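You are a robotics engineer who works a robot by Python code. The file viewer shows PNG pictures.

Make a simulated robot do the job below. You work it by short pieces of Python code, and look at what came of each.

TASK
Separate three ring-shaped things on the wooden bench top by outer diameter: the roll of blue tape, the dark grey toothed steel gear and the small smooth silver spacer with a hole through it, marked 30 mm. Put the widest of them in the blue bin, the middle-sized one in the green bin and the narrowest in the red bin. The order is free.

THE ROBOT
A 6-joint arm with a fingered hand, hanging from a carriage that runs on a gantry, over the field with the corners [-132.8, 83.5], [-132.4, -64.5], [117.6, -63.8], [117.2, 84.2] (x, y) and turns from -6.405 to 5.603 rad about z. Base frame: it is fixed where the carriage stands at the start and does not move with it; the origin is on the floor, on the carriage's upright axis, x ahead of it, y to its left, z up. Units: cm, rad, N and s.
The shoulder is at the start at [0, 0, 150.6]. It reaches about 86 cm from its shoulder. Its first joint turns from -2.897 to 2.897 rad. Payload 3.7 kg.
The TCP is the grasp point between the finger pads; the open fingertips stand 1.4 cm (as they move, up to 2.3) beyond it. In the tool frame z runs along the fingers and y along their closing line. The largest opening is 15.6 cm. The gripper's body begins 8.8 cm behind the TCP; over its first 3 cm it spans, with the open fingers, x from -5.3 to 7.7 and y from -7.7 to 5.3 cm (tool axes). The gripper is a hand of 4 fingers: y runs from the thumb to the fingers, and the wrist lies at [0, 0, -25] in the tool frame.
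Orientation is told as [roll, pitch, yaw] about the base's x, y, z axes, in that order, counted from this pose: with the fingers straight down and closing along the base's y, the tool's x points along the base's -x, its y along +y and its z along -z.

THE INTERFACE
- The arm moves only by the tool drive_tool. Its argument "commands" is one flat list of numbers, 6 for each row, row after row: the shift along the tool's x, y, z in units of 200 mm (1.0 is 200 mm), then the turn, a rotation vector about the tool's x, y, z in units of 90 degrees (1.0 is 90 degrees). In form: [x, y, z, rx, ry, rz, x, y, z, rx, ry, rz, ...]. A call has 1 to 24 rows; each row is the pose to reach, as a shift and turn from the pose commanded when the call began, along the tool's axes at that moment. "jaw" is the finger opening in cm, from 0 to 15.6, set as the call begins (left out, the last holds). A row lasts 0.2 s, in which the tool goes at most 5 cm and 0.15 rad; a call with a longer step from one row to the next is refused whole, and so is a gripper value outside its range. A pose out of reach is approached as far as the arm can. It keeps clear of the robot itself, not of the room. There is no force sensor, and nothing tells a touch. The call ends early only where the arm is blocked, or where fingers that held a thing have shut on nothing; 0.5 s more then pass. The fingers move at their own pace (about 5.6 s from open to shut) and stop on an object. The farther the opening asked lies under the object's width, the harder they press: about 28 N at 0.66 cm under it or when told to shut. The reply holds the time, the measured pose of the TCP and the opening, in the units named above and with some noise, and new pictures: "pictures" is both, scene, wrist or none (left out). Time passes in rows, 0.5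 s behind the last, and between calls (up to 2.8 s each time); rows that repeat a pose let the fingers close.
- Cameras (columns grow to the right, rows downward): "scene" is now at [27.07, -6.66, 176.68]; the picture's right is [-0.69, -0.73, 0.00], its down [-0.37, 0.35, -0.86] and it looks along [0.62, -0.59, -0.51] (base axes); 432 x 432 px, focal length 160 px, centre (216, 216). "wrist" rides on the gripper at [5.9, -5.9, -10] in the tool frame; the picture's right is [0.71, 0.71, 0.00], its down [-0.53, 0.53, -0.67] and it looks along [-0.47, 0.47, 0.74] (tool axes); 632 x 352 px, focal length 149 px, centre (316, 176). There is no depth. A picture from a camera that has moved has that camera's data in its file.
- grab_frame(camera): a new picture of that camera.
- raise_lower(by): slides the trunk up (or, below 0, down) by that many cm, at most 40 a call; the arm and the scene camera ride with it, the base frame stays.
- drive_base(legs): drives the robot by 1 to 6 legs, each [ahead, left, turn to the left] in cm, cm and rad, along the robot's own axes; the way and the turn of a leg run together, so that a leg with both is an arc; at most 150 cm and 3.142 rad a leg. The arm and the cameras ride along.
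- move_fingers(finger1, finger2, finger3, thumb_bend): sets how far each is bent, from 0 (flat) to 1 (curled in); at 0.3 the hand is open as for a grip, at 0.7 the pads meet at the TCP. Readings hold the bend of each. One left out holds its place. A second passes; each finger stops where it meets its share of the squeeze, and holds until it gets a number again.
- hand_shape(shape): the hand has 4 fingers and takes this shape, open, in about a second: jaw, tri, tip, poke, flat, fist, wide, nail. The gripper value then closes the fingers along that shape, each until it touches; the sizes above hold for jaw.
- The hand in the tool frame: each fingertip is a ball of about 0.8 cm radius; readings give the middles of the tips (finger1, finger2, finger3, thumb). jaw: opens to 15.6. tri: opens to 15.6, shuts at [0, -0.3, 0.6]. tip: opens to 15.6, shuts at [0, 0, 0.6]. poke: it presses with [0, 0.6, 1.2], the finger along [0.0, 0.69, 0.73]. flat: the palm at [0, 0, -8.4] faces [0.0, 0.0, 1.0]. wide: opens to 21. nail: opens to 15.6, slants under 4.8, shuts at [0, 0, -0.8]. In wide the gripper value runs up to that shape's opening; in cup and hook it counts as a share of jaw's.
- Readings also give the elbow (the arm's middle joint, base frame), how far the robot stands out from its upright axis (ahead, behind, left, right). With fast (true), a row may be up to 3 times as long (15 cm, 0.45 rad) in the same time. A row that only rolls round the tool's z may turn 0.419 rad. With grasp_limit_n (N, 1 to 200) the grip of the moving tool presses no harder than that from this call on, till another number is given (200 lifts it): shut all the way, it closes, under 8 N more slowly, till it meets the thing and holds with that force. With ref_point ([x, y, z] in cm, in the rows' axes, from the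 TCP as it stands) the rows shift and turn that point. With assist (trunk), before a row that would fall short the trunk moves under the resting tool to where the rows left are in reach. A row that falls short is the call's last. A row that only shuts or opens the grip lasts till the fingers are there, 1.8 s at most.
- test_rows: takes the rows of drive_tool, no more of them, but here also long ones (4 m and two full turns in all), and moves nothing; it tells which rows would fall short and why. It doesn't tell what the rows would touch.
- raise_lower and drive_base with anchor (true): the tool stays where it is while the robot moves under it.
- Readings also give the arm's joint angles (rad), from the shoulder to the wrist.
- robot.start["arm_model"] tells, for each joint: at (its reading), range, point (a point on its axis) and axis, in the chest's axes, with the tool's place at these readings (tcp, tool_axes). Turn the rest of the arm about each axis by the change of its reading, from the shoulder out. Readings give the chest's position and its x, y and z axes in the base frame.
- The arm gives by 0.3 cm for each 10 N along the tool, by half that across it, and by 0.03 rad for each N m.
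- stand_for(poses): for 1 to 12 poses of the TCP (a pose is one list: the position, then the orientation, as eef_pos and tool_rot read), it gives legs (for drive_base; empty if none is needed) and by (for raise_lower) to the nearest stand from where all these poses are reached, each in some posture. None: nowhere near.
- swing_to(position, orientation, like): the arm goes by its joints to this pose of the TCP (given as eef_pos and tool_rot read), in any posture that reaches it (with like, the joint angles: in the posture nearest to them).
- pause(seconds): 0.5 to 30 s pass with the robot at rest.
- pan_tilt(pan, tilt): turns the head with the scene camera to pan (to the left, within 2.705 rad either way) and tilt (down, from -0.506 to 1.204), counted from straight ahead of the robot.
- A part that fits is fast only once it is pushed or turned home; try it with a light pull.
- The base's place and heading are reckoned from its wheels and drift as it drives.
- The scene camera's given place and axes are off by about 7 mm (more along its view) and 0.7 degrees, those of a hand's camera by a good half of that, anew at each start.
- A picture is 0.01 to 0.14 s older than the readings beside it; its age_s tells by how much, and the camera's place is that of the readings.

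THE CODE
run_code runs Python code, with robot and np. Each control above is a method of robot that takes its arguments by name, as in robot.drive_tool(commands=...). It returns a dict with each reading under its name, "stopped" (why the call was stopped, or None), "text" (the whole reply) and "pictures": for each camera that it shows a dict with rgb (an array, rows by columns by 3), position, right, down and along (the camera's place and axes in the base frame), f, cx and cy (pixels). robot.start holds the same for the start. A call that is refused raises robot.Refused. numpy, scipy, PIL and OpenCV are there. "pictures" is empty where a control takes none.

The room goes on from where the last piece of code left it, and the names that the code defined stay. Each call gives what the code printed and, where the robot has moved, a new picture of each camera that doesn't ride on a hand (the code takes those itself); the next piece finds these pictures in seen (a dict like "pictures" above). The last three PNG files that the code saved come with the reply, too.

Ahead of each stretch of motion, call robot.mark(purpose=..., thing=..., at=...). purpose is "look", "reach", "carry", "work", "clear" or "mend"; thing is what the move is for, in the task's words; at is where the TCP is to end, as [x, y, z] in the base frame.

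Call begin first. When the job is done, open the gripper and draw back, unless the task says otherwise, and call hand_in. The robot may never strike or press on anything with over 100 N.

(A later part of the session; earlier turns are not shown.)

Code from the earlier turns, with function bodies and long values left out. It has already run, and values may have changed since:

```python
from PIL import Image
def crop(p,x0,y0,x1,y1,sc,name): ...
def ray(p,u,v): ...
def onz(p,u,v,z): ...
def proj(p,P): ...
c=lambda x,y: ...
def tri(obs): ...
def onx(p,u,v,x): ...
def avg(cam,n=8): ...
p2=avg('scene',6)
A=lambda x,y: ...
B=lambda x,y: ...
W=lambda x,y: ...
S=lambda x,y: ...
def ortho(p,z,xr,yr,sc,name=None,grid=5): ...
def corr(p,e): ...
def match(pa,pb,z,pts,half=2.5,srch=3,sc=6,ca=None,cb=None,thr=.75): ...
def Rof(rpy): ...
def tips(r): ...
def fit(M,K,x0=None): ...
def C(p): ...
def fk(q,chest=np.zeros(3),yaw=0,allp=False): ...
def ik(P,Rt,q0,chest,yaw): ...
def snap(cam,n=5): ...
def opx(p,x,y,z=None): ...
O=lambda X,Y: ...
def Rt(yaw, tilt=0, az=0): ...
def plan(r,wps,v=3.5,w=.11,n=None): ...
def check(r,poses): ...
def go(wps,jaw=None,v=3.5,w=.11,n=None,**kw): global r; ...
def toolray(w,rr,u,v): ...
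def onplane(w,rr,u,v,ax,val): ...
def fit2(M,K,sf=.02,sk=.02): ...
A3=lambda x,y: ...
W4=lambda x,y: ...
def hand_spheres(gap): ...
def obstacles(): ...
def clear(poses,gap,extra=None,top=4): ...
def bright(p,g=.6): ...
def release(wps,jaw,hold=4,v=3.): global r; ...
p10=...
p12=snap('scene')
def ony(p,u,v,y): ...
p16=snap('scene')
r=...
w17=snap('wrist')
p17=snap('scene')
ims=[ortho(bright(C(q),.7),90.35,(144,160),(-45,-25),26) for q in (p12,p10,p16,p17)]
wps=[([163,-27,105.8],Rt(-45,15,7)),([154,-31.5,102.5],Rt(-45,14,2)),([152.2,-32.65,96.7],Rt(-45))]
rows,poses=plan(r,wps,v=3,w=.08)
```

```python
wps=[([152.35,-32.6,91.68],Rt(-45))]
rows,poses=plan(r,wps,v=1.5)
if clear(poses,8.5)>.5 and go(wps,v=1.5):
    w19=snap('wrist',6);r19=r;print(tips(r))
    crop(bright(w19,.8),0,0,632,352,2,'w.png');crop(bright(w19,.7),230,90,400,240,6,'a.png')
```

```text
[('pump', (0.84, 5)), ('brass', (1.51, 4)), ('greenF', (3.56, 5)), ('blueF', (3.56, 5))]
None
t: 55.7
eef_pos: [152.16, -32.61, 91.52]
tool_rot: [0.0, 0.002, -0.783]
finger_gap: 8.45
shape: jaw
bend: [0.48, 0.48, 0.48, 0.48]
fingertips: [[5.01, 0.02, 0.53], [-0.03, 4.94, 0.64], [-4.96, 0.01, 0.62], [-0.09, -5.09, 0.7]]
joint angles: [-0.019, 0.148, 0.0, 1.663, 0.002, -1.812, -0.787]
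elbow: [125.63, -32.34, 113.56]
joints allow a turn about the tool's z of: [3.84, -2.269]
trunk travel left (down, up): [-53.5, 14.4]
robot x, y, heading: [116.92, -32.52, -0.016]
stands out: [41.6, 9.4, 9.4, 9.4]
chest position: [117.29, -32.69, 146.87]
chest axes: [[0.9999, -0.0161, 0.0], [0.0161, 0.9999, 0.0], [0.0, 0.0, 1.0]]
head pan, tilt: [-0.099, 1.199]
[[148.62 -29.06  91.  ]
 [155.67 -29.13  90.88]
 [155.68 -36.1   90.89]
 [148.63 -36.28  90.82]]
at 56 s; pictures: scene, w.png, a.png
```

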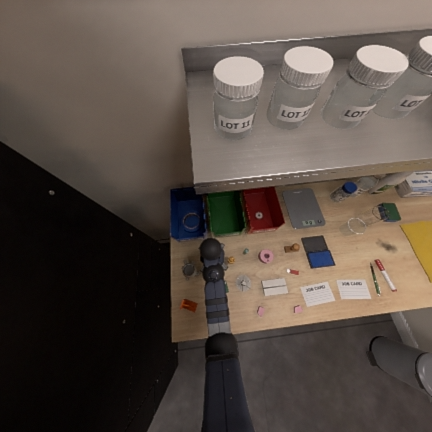

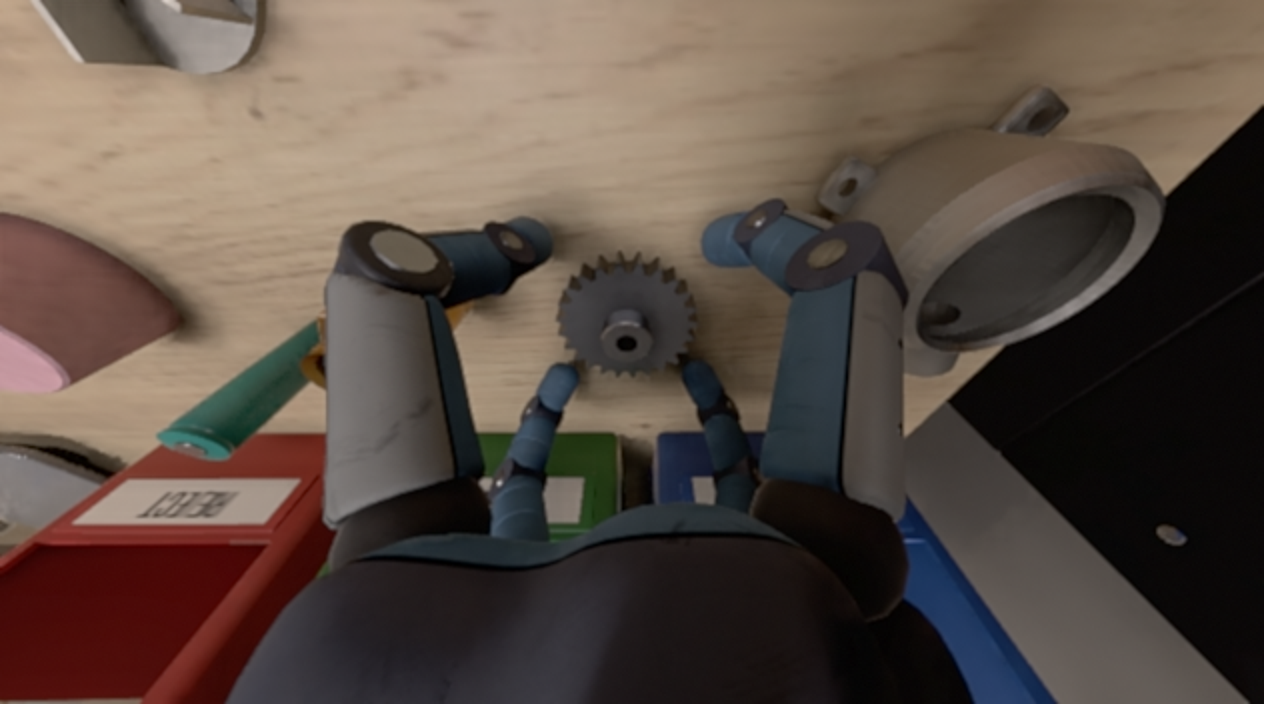

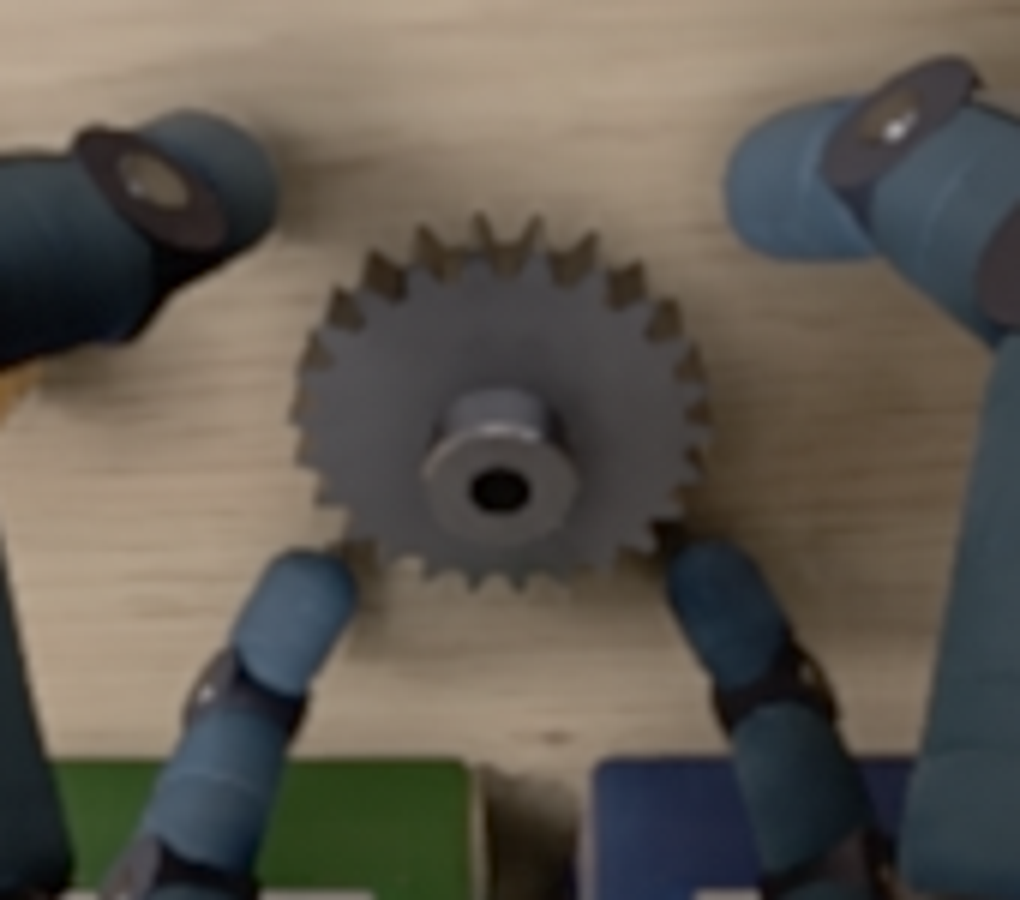

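```python
r=robot.drive_tool(commands=[0.]*6,jaw=0,grasp_limit_n=14);print(r['text']);print(tips(r))
w20=snap('wrist',6);r20=r
crop(bright(w20,.7),230,90,400,240,6,'a.png')
disc=[[2.4*np.cos(a),2.4*np.sin(a),1.,.85] for a in np.arange(16)*np.pi/8]
wps=[([152.2,-32.6,96],Rt(-45)),([154,-33.8,101.3],Rt(-45,11,-2)),([161,-38.5,104.6],Rt(-45,13,-7)),([167,-40.3,104.8],Rt(-45,4,-9)),([170.8,-40.55,103.0],Rt(-45))]
rows,poses=plan(r,wps,v=2.5,w=.07);clear(poses,6,disc,8);print(robot.test_rows(commands=rows)['text'])
```

```text
t: 57.5
eef_pos: [152.16, -32.62, 91.5]
tool_rot: [0.0, 0.0, -0.783]
finger_gap: 5.94
shape: jaw
bend: [0.56, 0.55, 0.54, 0.55]
fingertips: [[3.47, -0.02, 0.65], [0.1, 3.78, 0.55], [-3.85, 0.05, 0.58], [-0.03, -3.55, 0.65]]
joint angles: [-0.019, 0.147, 0.0, 1.663, 0.0, -1.81, -0.785]
elbow: [125.63, -32.34, 113.56]
joints allow a turn about the tool's z of: [3.84, -2.269]
trunk travel left (down, up): [-53.5, 14.4]
robot x, y, heading: [116.92, -32.52, -0.016]
stands out: [41.2, 9.4, 9.4, 9.4]
chest position: [117.29, -32.69, 146.87]
chest axes: [[0.9999, -0.0161, 0.0], [0.0161, 0.9999, 0.0], [0.0, 0.0, 1.0]]
head pan, tilt: [-0.099, 1.199]
[[149.69 -30.19  90.85]
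 [154.76 -29.87  90.95]
 [154.92 -35.3   90.92]
 [149.68 -35.16  90.85]]
[('greenL', (0.73, 7)), ('pump', (1.08, 0)), ('bracket3', (1.37, 14)), ('bracket4', (1.53, 14)), ('brass', (1.67, 0)), ('blueR', (2.24, 6)), ('greenR', (2.24, 14)), ('bracket2', (2.53, 12))]
every row is in reach
fingertips at the last pose, as now bent (base frame): [[168.5, -38.1, 102.5], [173.6, -37.8, 102.6], [173.7, -43.3, 102.5], [168.4, -43.1, 102.5]]
at 58 s; pictures: scene, a.png
```

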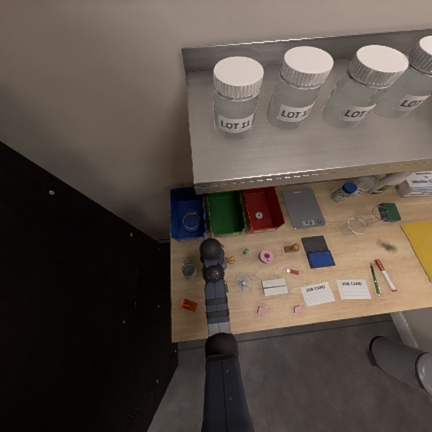

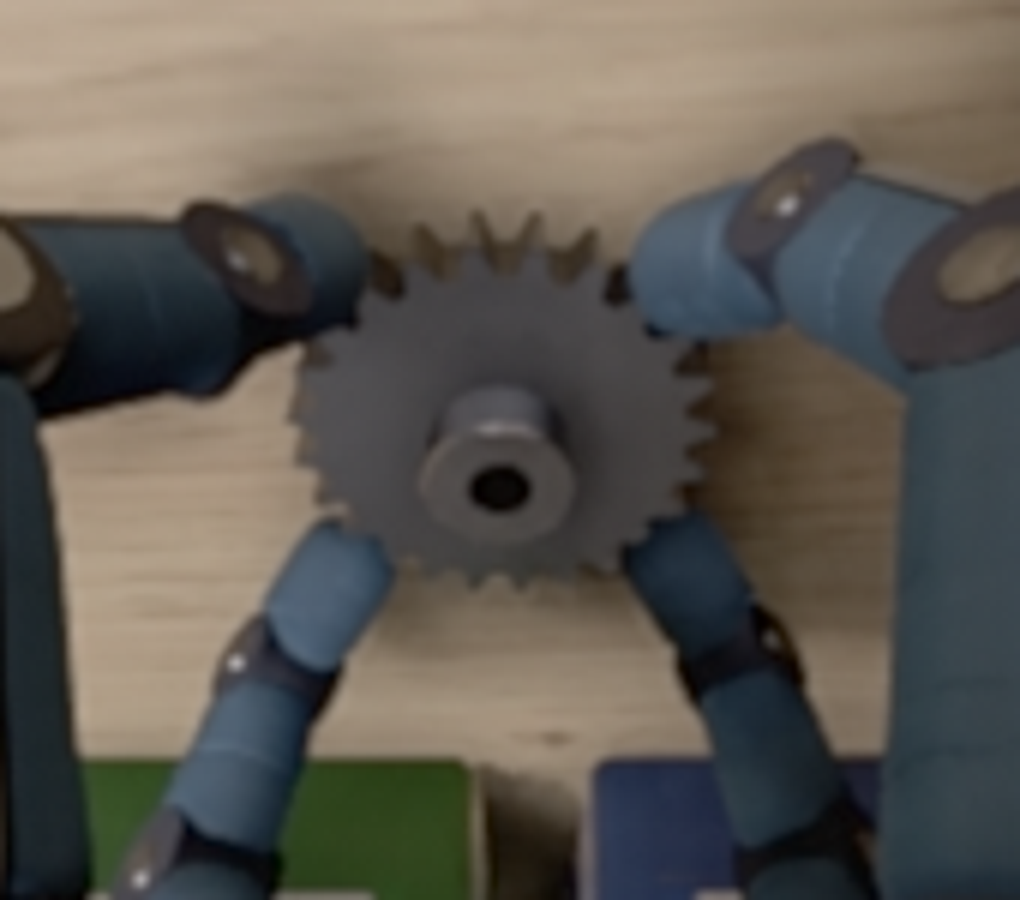

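```python
wps=[([152.2,-32.6,96],Rt(-45)),([153,-35,101.0],Rt(-45,10.5,-3)),([158.5,-39.8,104.0],Rt(-45,15,-10)),([166,-40.5,104.0],Rt(-45,4,-9)),([170.8,-40.55,102.5],Rt(-45))]
rows,poses=plan(r,wps,v=2.2,w=.07)
if clear(poses,6,disc,8)>1.0:
    robot.mark(purpose="carry",thing="the dark grey toothed steel gear to the green bin",at=[170.8,-40.55,91.9])
    if go(wps,v=2.2,w=.07):
        w21=snap('wrist');r21=r
        crop(bright(w21),0,0,632,352,2,'w.png');crop(bright(w21,.7),230,90,400,240,6,'b.png')
        ortho(bright(C(w21)),102.4,(158,188),(-58,-24),28,'a.png',grid=2)
```

```text
[('pump', (1.08, 0)), ('brass', (1.66, 0)), ('bracket4', (1.8, 15)), ('bracket3', (1.82, 15)), ('greenL', (2.0, 15)), ('greenR', (2.0, 15)), ('bracket2', (3.25, 13)), ('bracket5', (3.61, 15))]
None
t: 61.2
eef_pos: [170.79, -40.48, 102.6]
tool_rot: [-0.002, -0.003, -0.788]
finger_gap: 5.92
shape: jaw
bend: [0.56, 0.55, 0.54, 0.55]
fingertips: [[3.47, -0.02, 0.65], [0.01, 3.81, 0.61], [-3.85, 0.05, 0.58], [-0.03, -3.55, 0.65]]
joint angles: [0.129, 0.829, 0.0, 0.92, -0.019, -1.747, -0.909]
elbow: [144.28, -36.55, 126.48]
joints allow a turn about the tool's z of: [3.84, -2.094]
trunk travel left (down, up): [-53.5, 14.4]
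robot x, y, heading: [116.92, -32.52, -0.016]
stands out: [59.8, 9.4, 9.4, 13.0]
chest position: [117.27, -32.69, 146.87]
chest axes: [[0.9999, -0.0161, -0.0002], [0.0161, 0.9999, 0.0], [0.0002, 0.0, 1.0]]
head pan, tilt: [-0.099, 1.199]
at 61 s; pictures: scene, w.png, b.png, a.png
```

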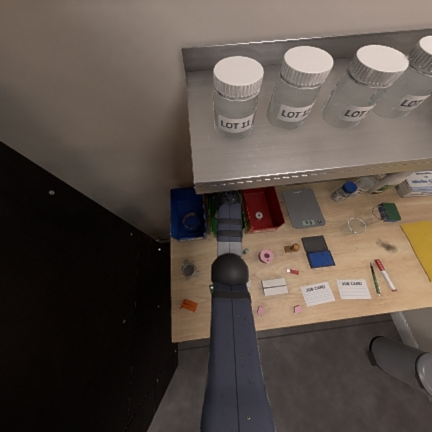

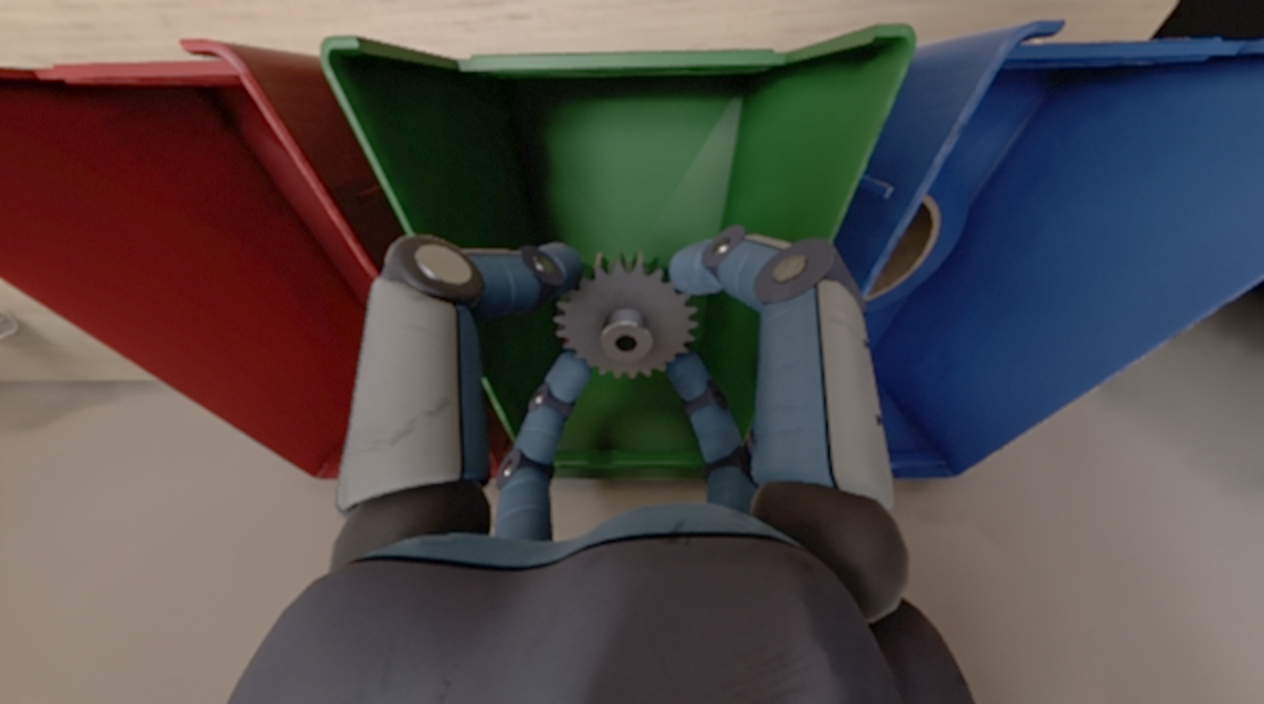

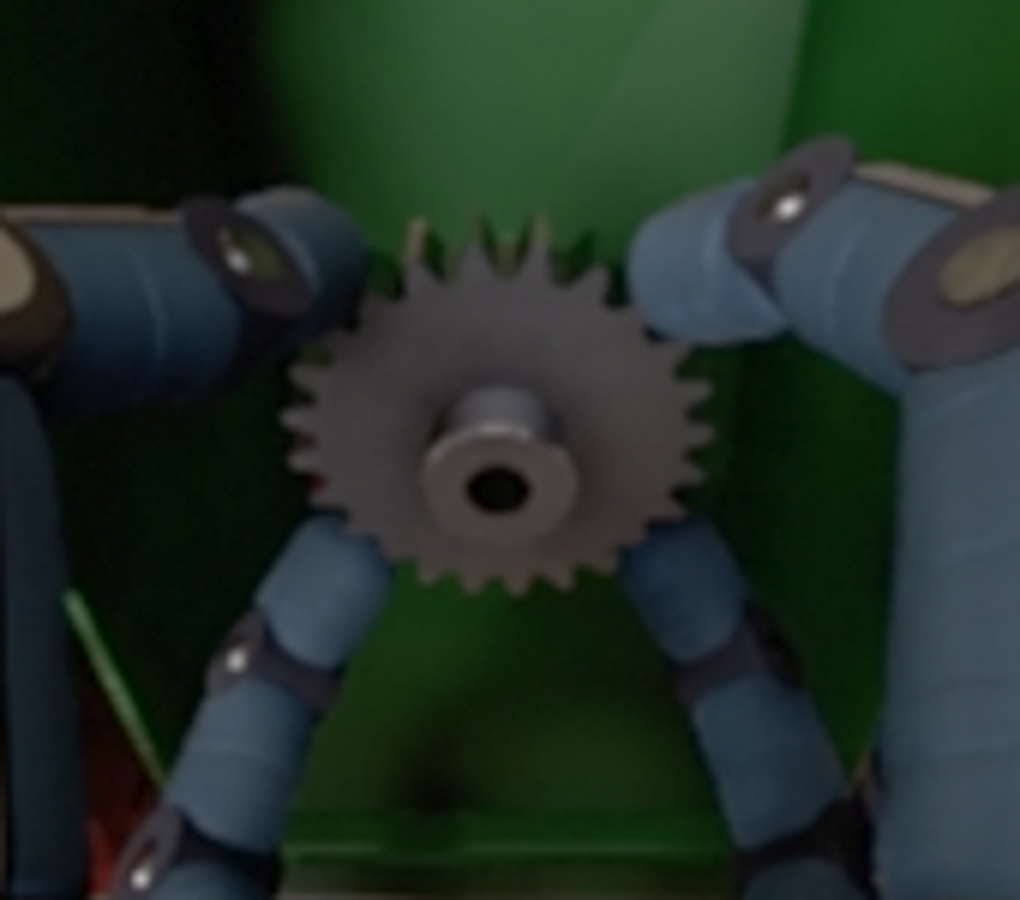

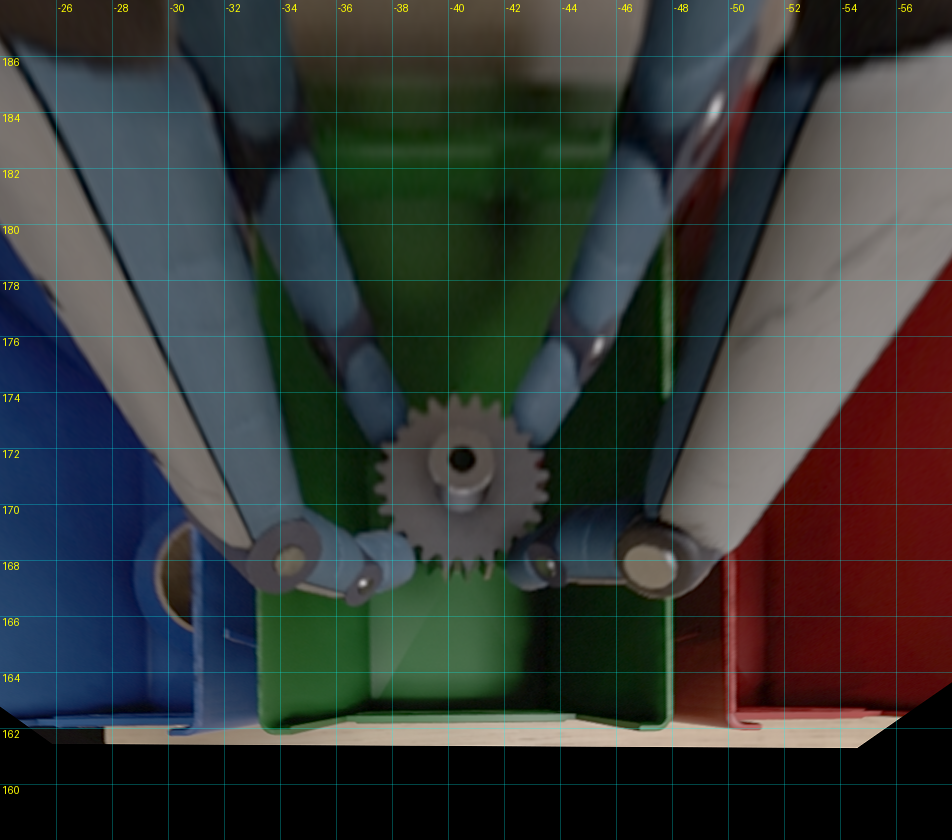

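```python
r=robot.raise_lower(by=-10.72);print(r['stopped'],r['text'])
w22=snap('wrist');crop(bright(w22),0,0,632,352,2,'w.png')
wps=[([170.8,-40.5,98],Rt(-45)),([170.8,-40.5,103],Rt(-45,12,-8))]
```

```text
None t: 62.9
eef_pos: [170.91, -40.49, 91.89]
tool_rot: [0.0, -0.005, -0.788]
finger_gap: 5.92
shape: jaw
bend: [0.56, 0.55, 0.54, 0.55]
fingertips: [[3.47, -0.02, 0.65], [0.01, 3.81, 0.61], [-3.85, 0.05, 0.58], [-0.03, -3.55, 0.65]]
joint angles: [0.127, 0.826, 0.0, 0.929, -0.019, -1.751, -0.908]
elbow: [144.24, -36.75, 115.57]
trunk travel left (down, up): [-42.7, 25.2]
robot x, y, heading: [116.92, -32.52, -0.016]
stands out: [59.8, 9.4, 9.4, 13.0]
chest position: [117.31, -32.7, 136.03]
chest axes: [[0.9999, -0.0161, -0.0002], [0.0161, 0.9999, 0.0], [0.0002, 0.0, 1.0]]
head pan, tilt: [-0.099, 1.199]
at 63 s; pictures: scene, w.png
```

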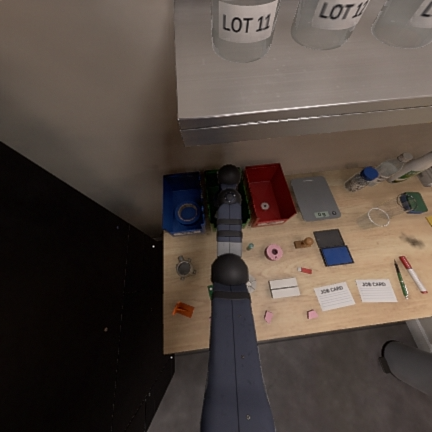

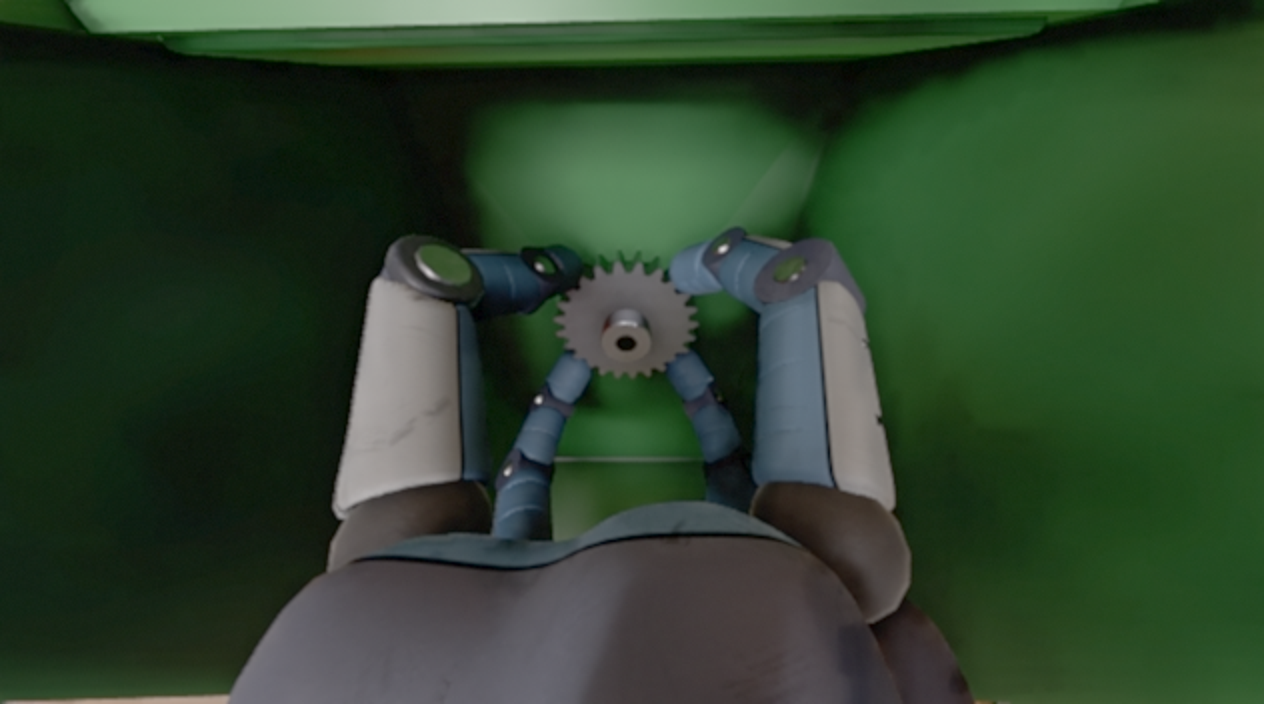

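```python
robot.mark(purpose="clear",thing="the dark grey toothed steel gear in the green bin",at=[147,-63,110])
r=robot.drive_tool(commands=[0.]*6,jaw=8.3);print(r['finger_gap'])
if r['finger_gap']>7.5:
    r=robot.raise_lower(by=13.2);print(r['stopped'],r['eef_pos'])
    w23=snap('wrist');crop(bright(w23),0,0,632,352,2,'w.png')
    wps=[([165,-41.5,106.8],Rt(-46,10,-10)),([156,-50,108.3],Rt(-52,19,-24)),([147,-63,110],Rt(-62,22,-46))]
    rows,poses=plan(r,wps,v=3,w=.09)
    if min(clear(poses[:5],10.5),clear(poses[4:],15))>1.0 and go(wps,jaw=15.6,v=3,w=.09):
        p24=snap('scene',8)
        ortho(bright(C(p24),.75),90.3,(120,190),(-135,-10),10,'a.png');ortho(bright(C(p2),.75),90.3,(120,190),(-135,-10),10,'b.png')
```

```text
8.49
None [170.9, -40.42, 104.99]
[('bracket3', (0.89, 0)), ('bracket2', (1.14, 0)), ('greenL', (2.11, 0)), ('greenR', (2.28, 0))]
[('shelf', (3.48, 0)), ('redL', (5.44, 0)), ('greenR', (5.89, 3)), ('greenL', (6.5, 0))]
at 67 s; pictures: scene, w.png
```

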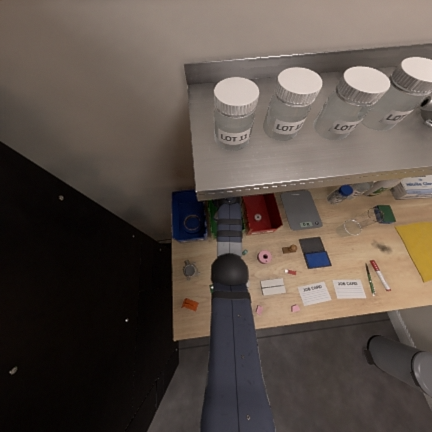

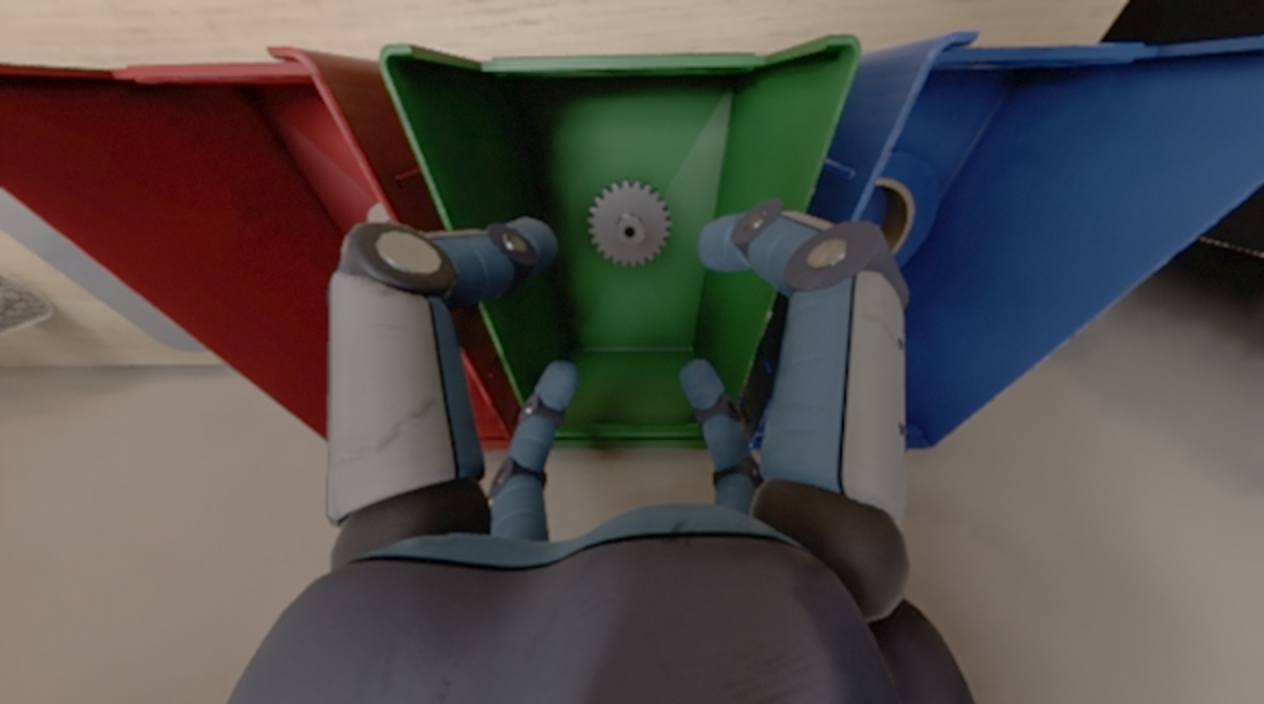

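```python
if clear(poses[1:5],10.5)>1.0 and go(wps,jaw=15.6,v=3,w=.09):
    p24=snap('scene',8)
    ortho(bright(C(p24),.75),90.3,(120,190),(-135,-10),10,'a.png');ortho(bright(C(p2),.75),90.3,(120,190),(-135,-10),10,'b.png')
```

```text
[('greenR', (2.4, 0)), ('shelf', (2.6, 1)), ('greenL', (2.63, 0)), ('bracket2', (2.8, 0))]
None
t: 69.9
eef_pos: [147.17, -63.09, 109.93]
tool_rot: [0.113, -0.365, -1.095]
finger_gap: 15.58
shape: jaw
bend: [0.3, 0.3, 0.29, 0.3]
fingertips: [[8.58, -0.07, 0.59], [0.02, 8.55, 0.62], [-8.64, -0.03, 0.68], [0.01, -8.62, 0.58]]
joint angles: [0.777, 0.25, 0.0, 2.089, 0.005, -1.958, -1.293]
elbow: [125.35, -41.27, 117.2]
joints allow a turn about the tool's z of: [4.189, -1.745]
trunk travel left (down, up): [-55.9, 12.0]
robot x, y, heading: [116.92, -32.52, -0.016]
stands out: [39.3, 9.4, 9.4, 38.5]
chest position: [117.21, -32.81, 149.34]
chest axes: [[0.9999, -0.0161, 0.0001], [0.0161, 0.9999, -0.0001], [-0.0001, 0.0002, 1.0]]
head pan, tilt: [-0.099, 1.199]
at 70 s; pictures: scene, a.png, b.png
```

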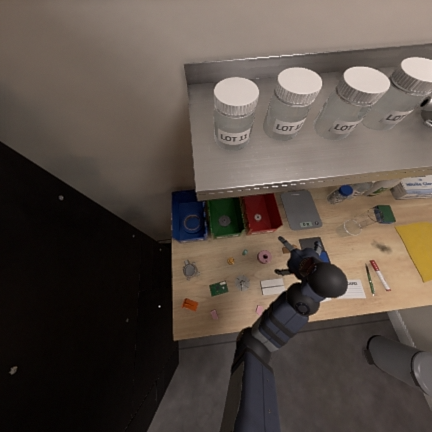

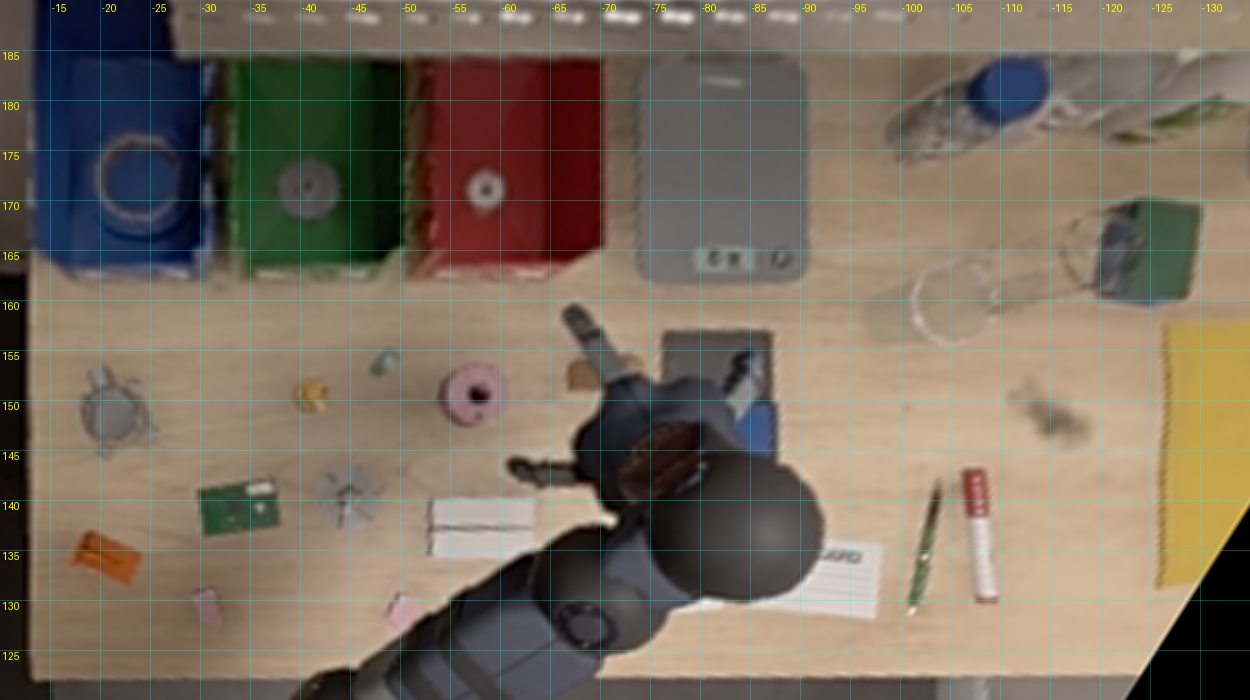

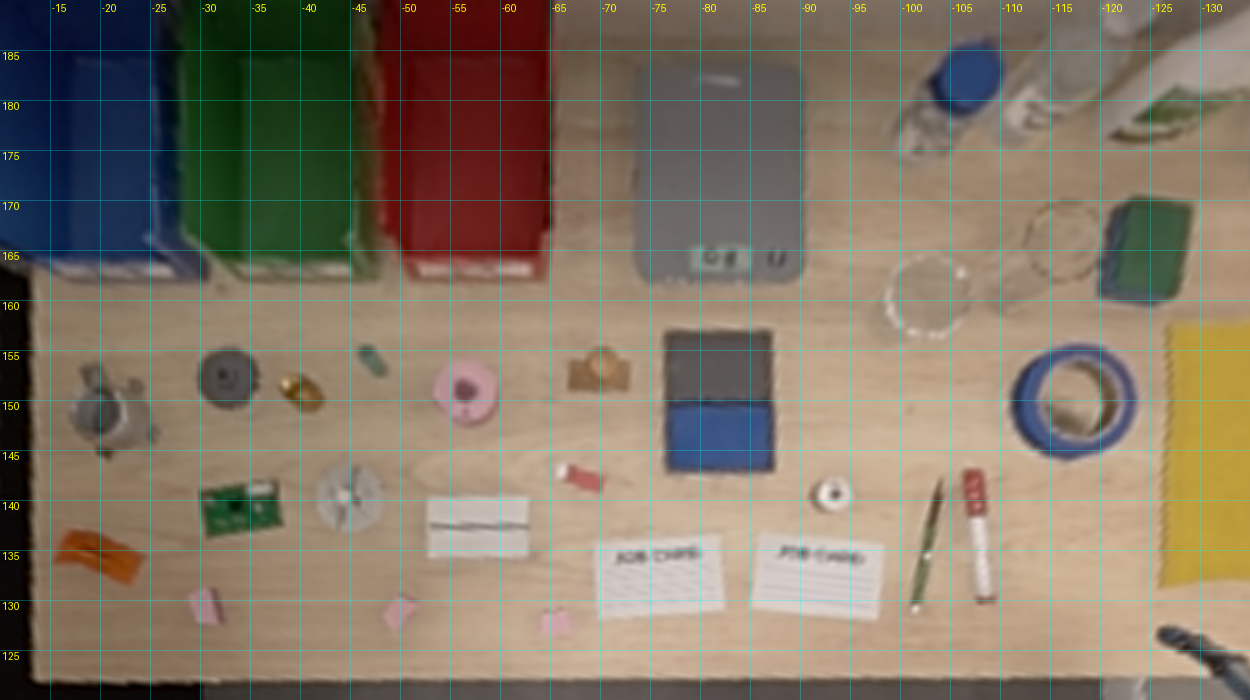

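Request:
hand_in()

```text
Handed in.
```

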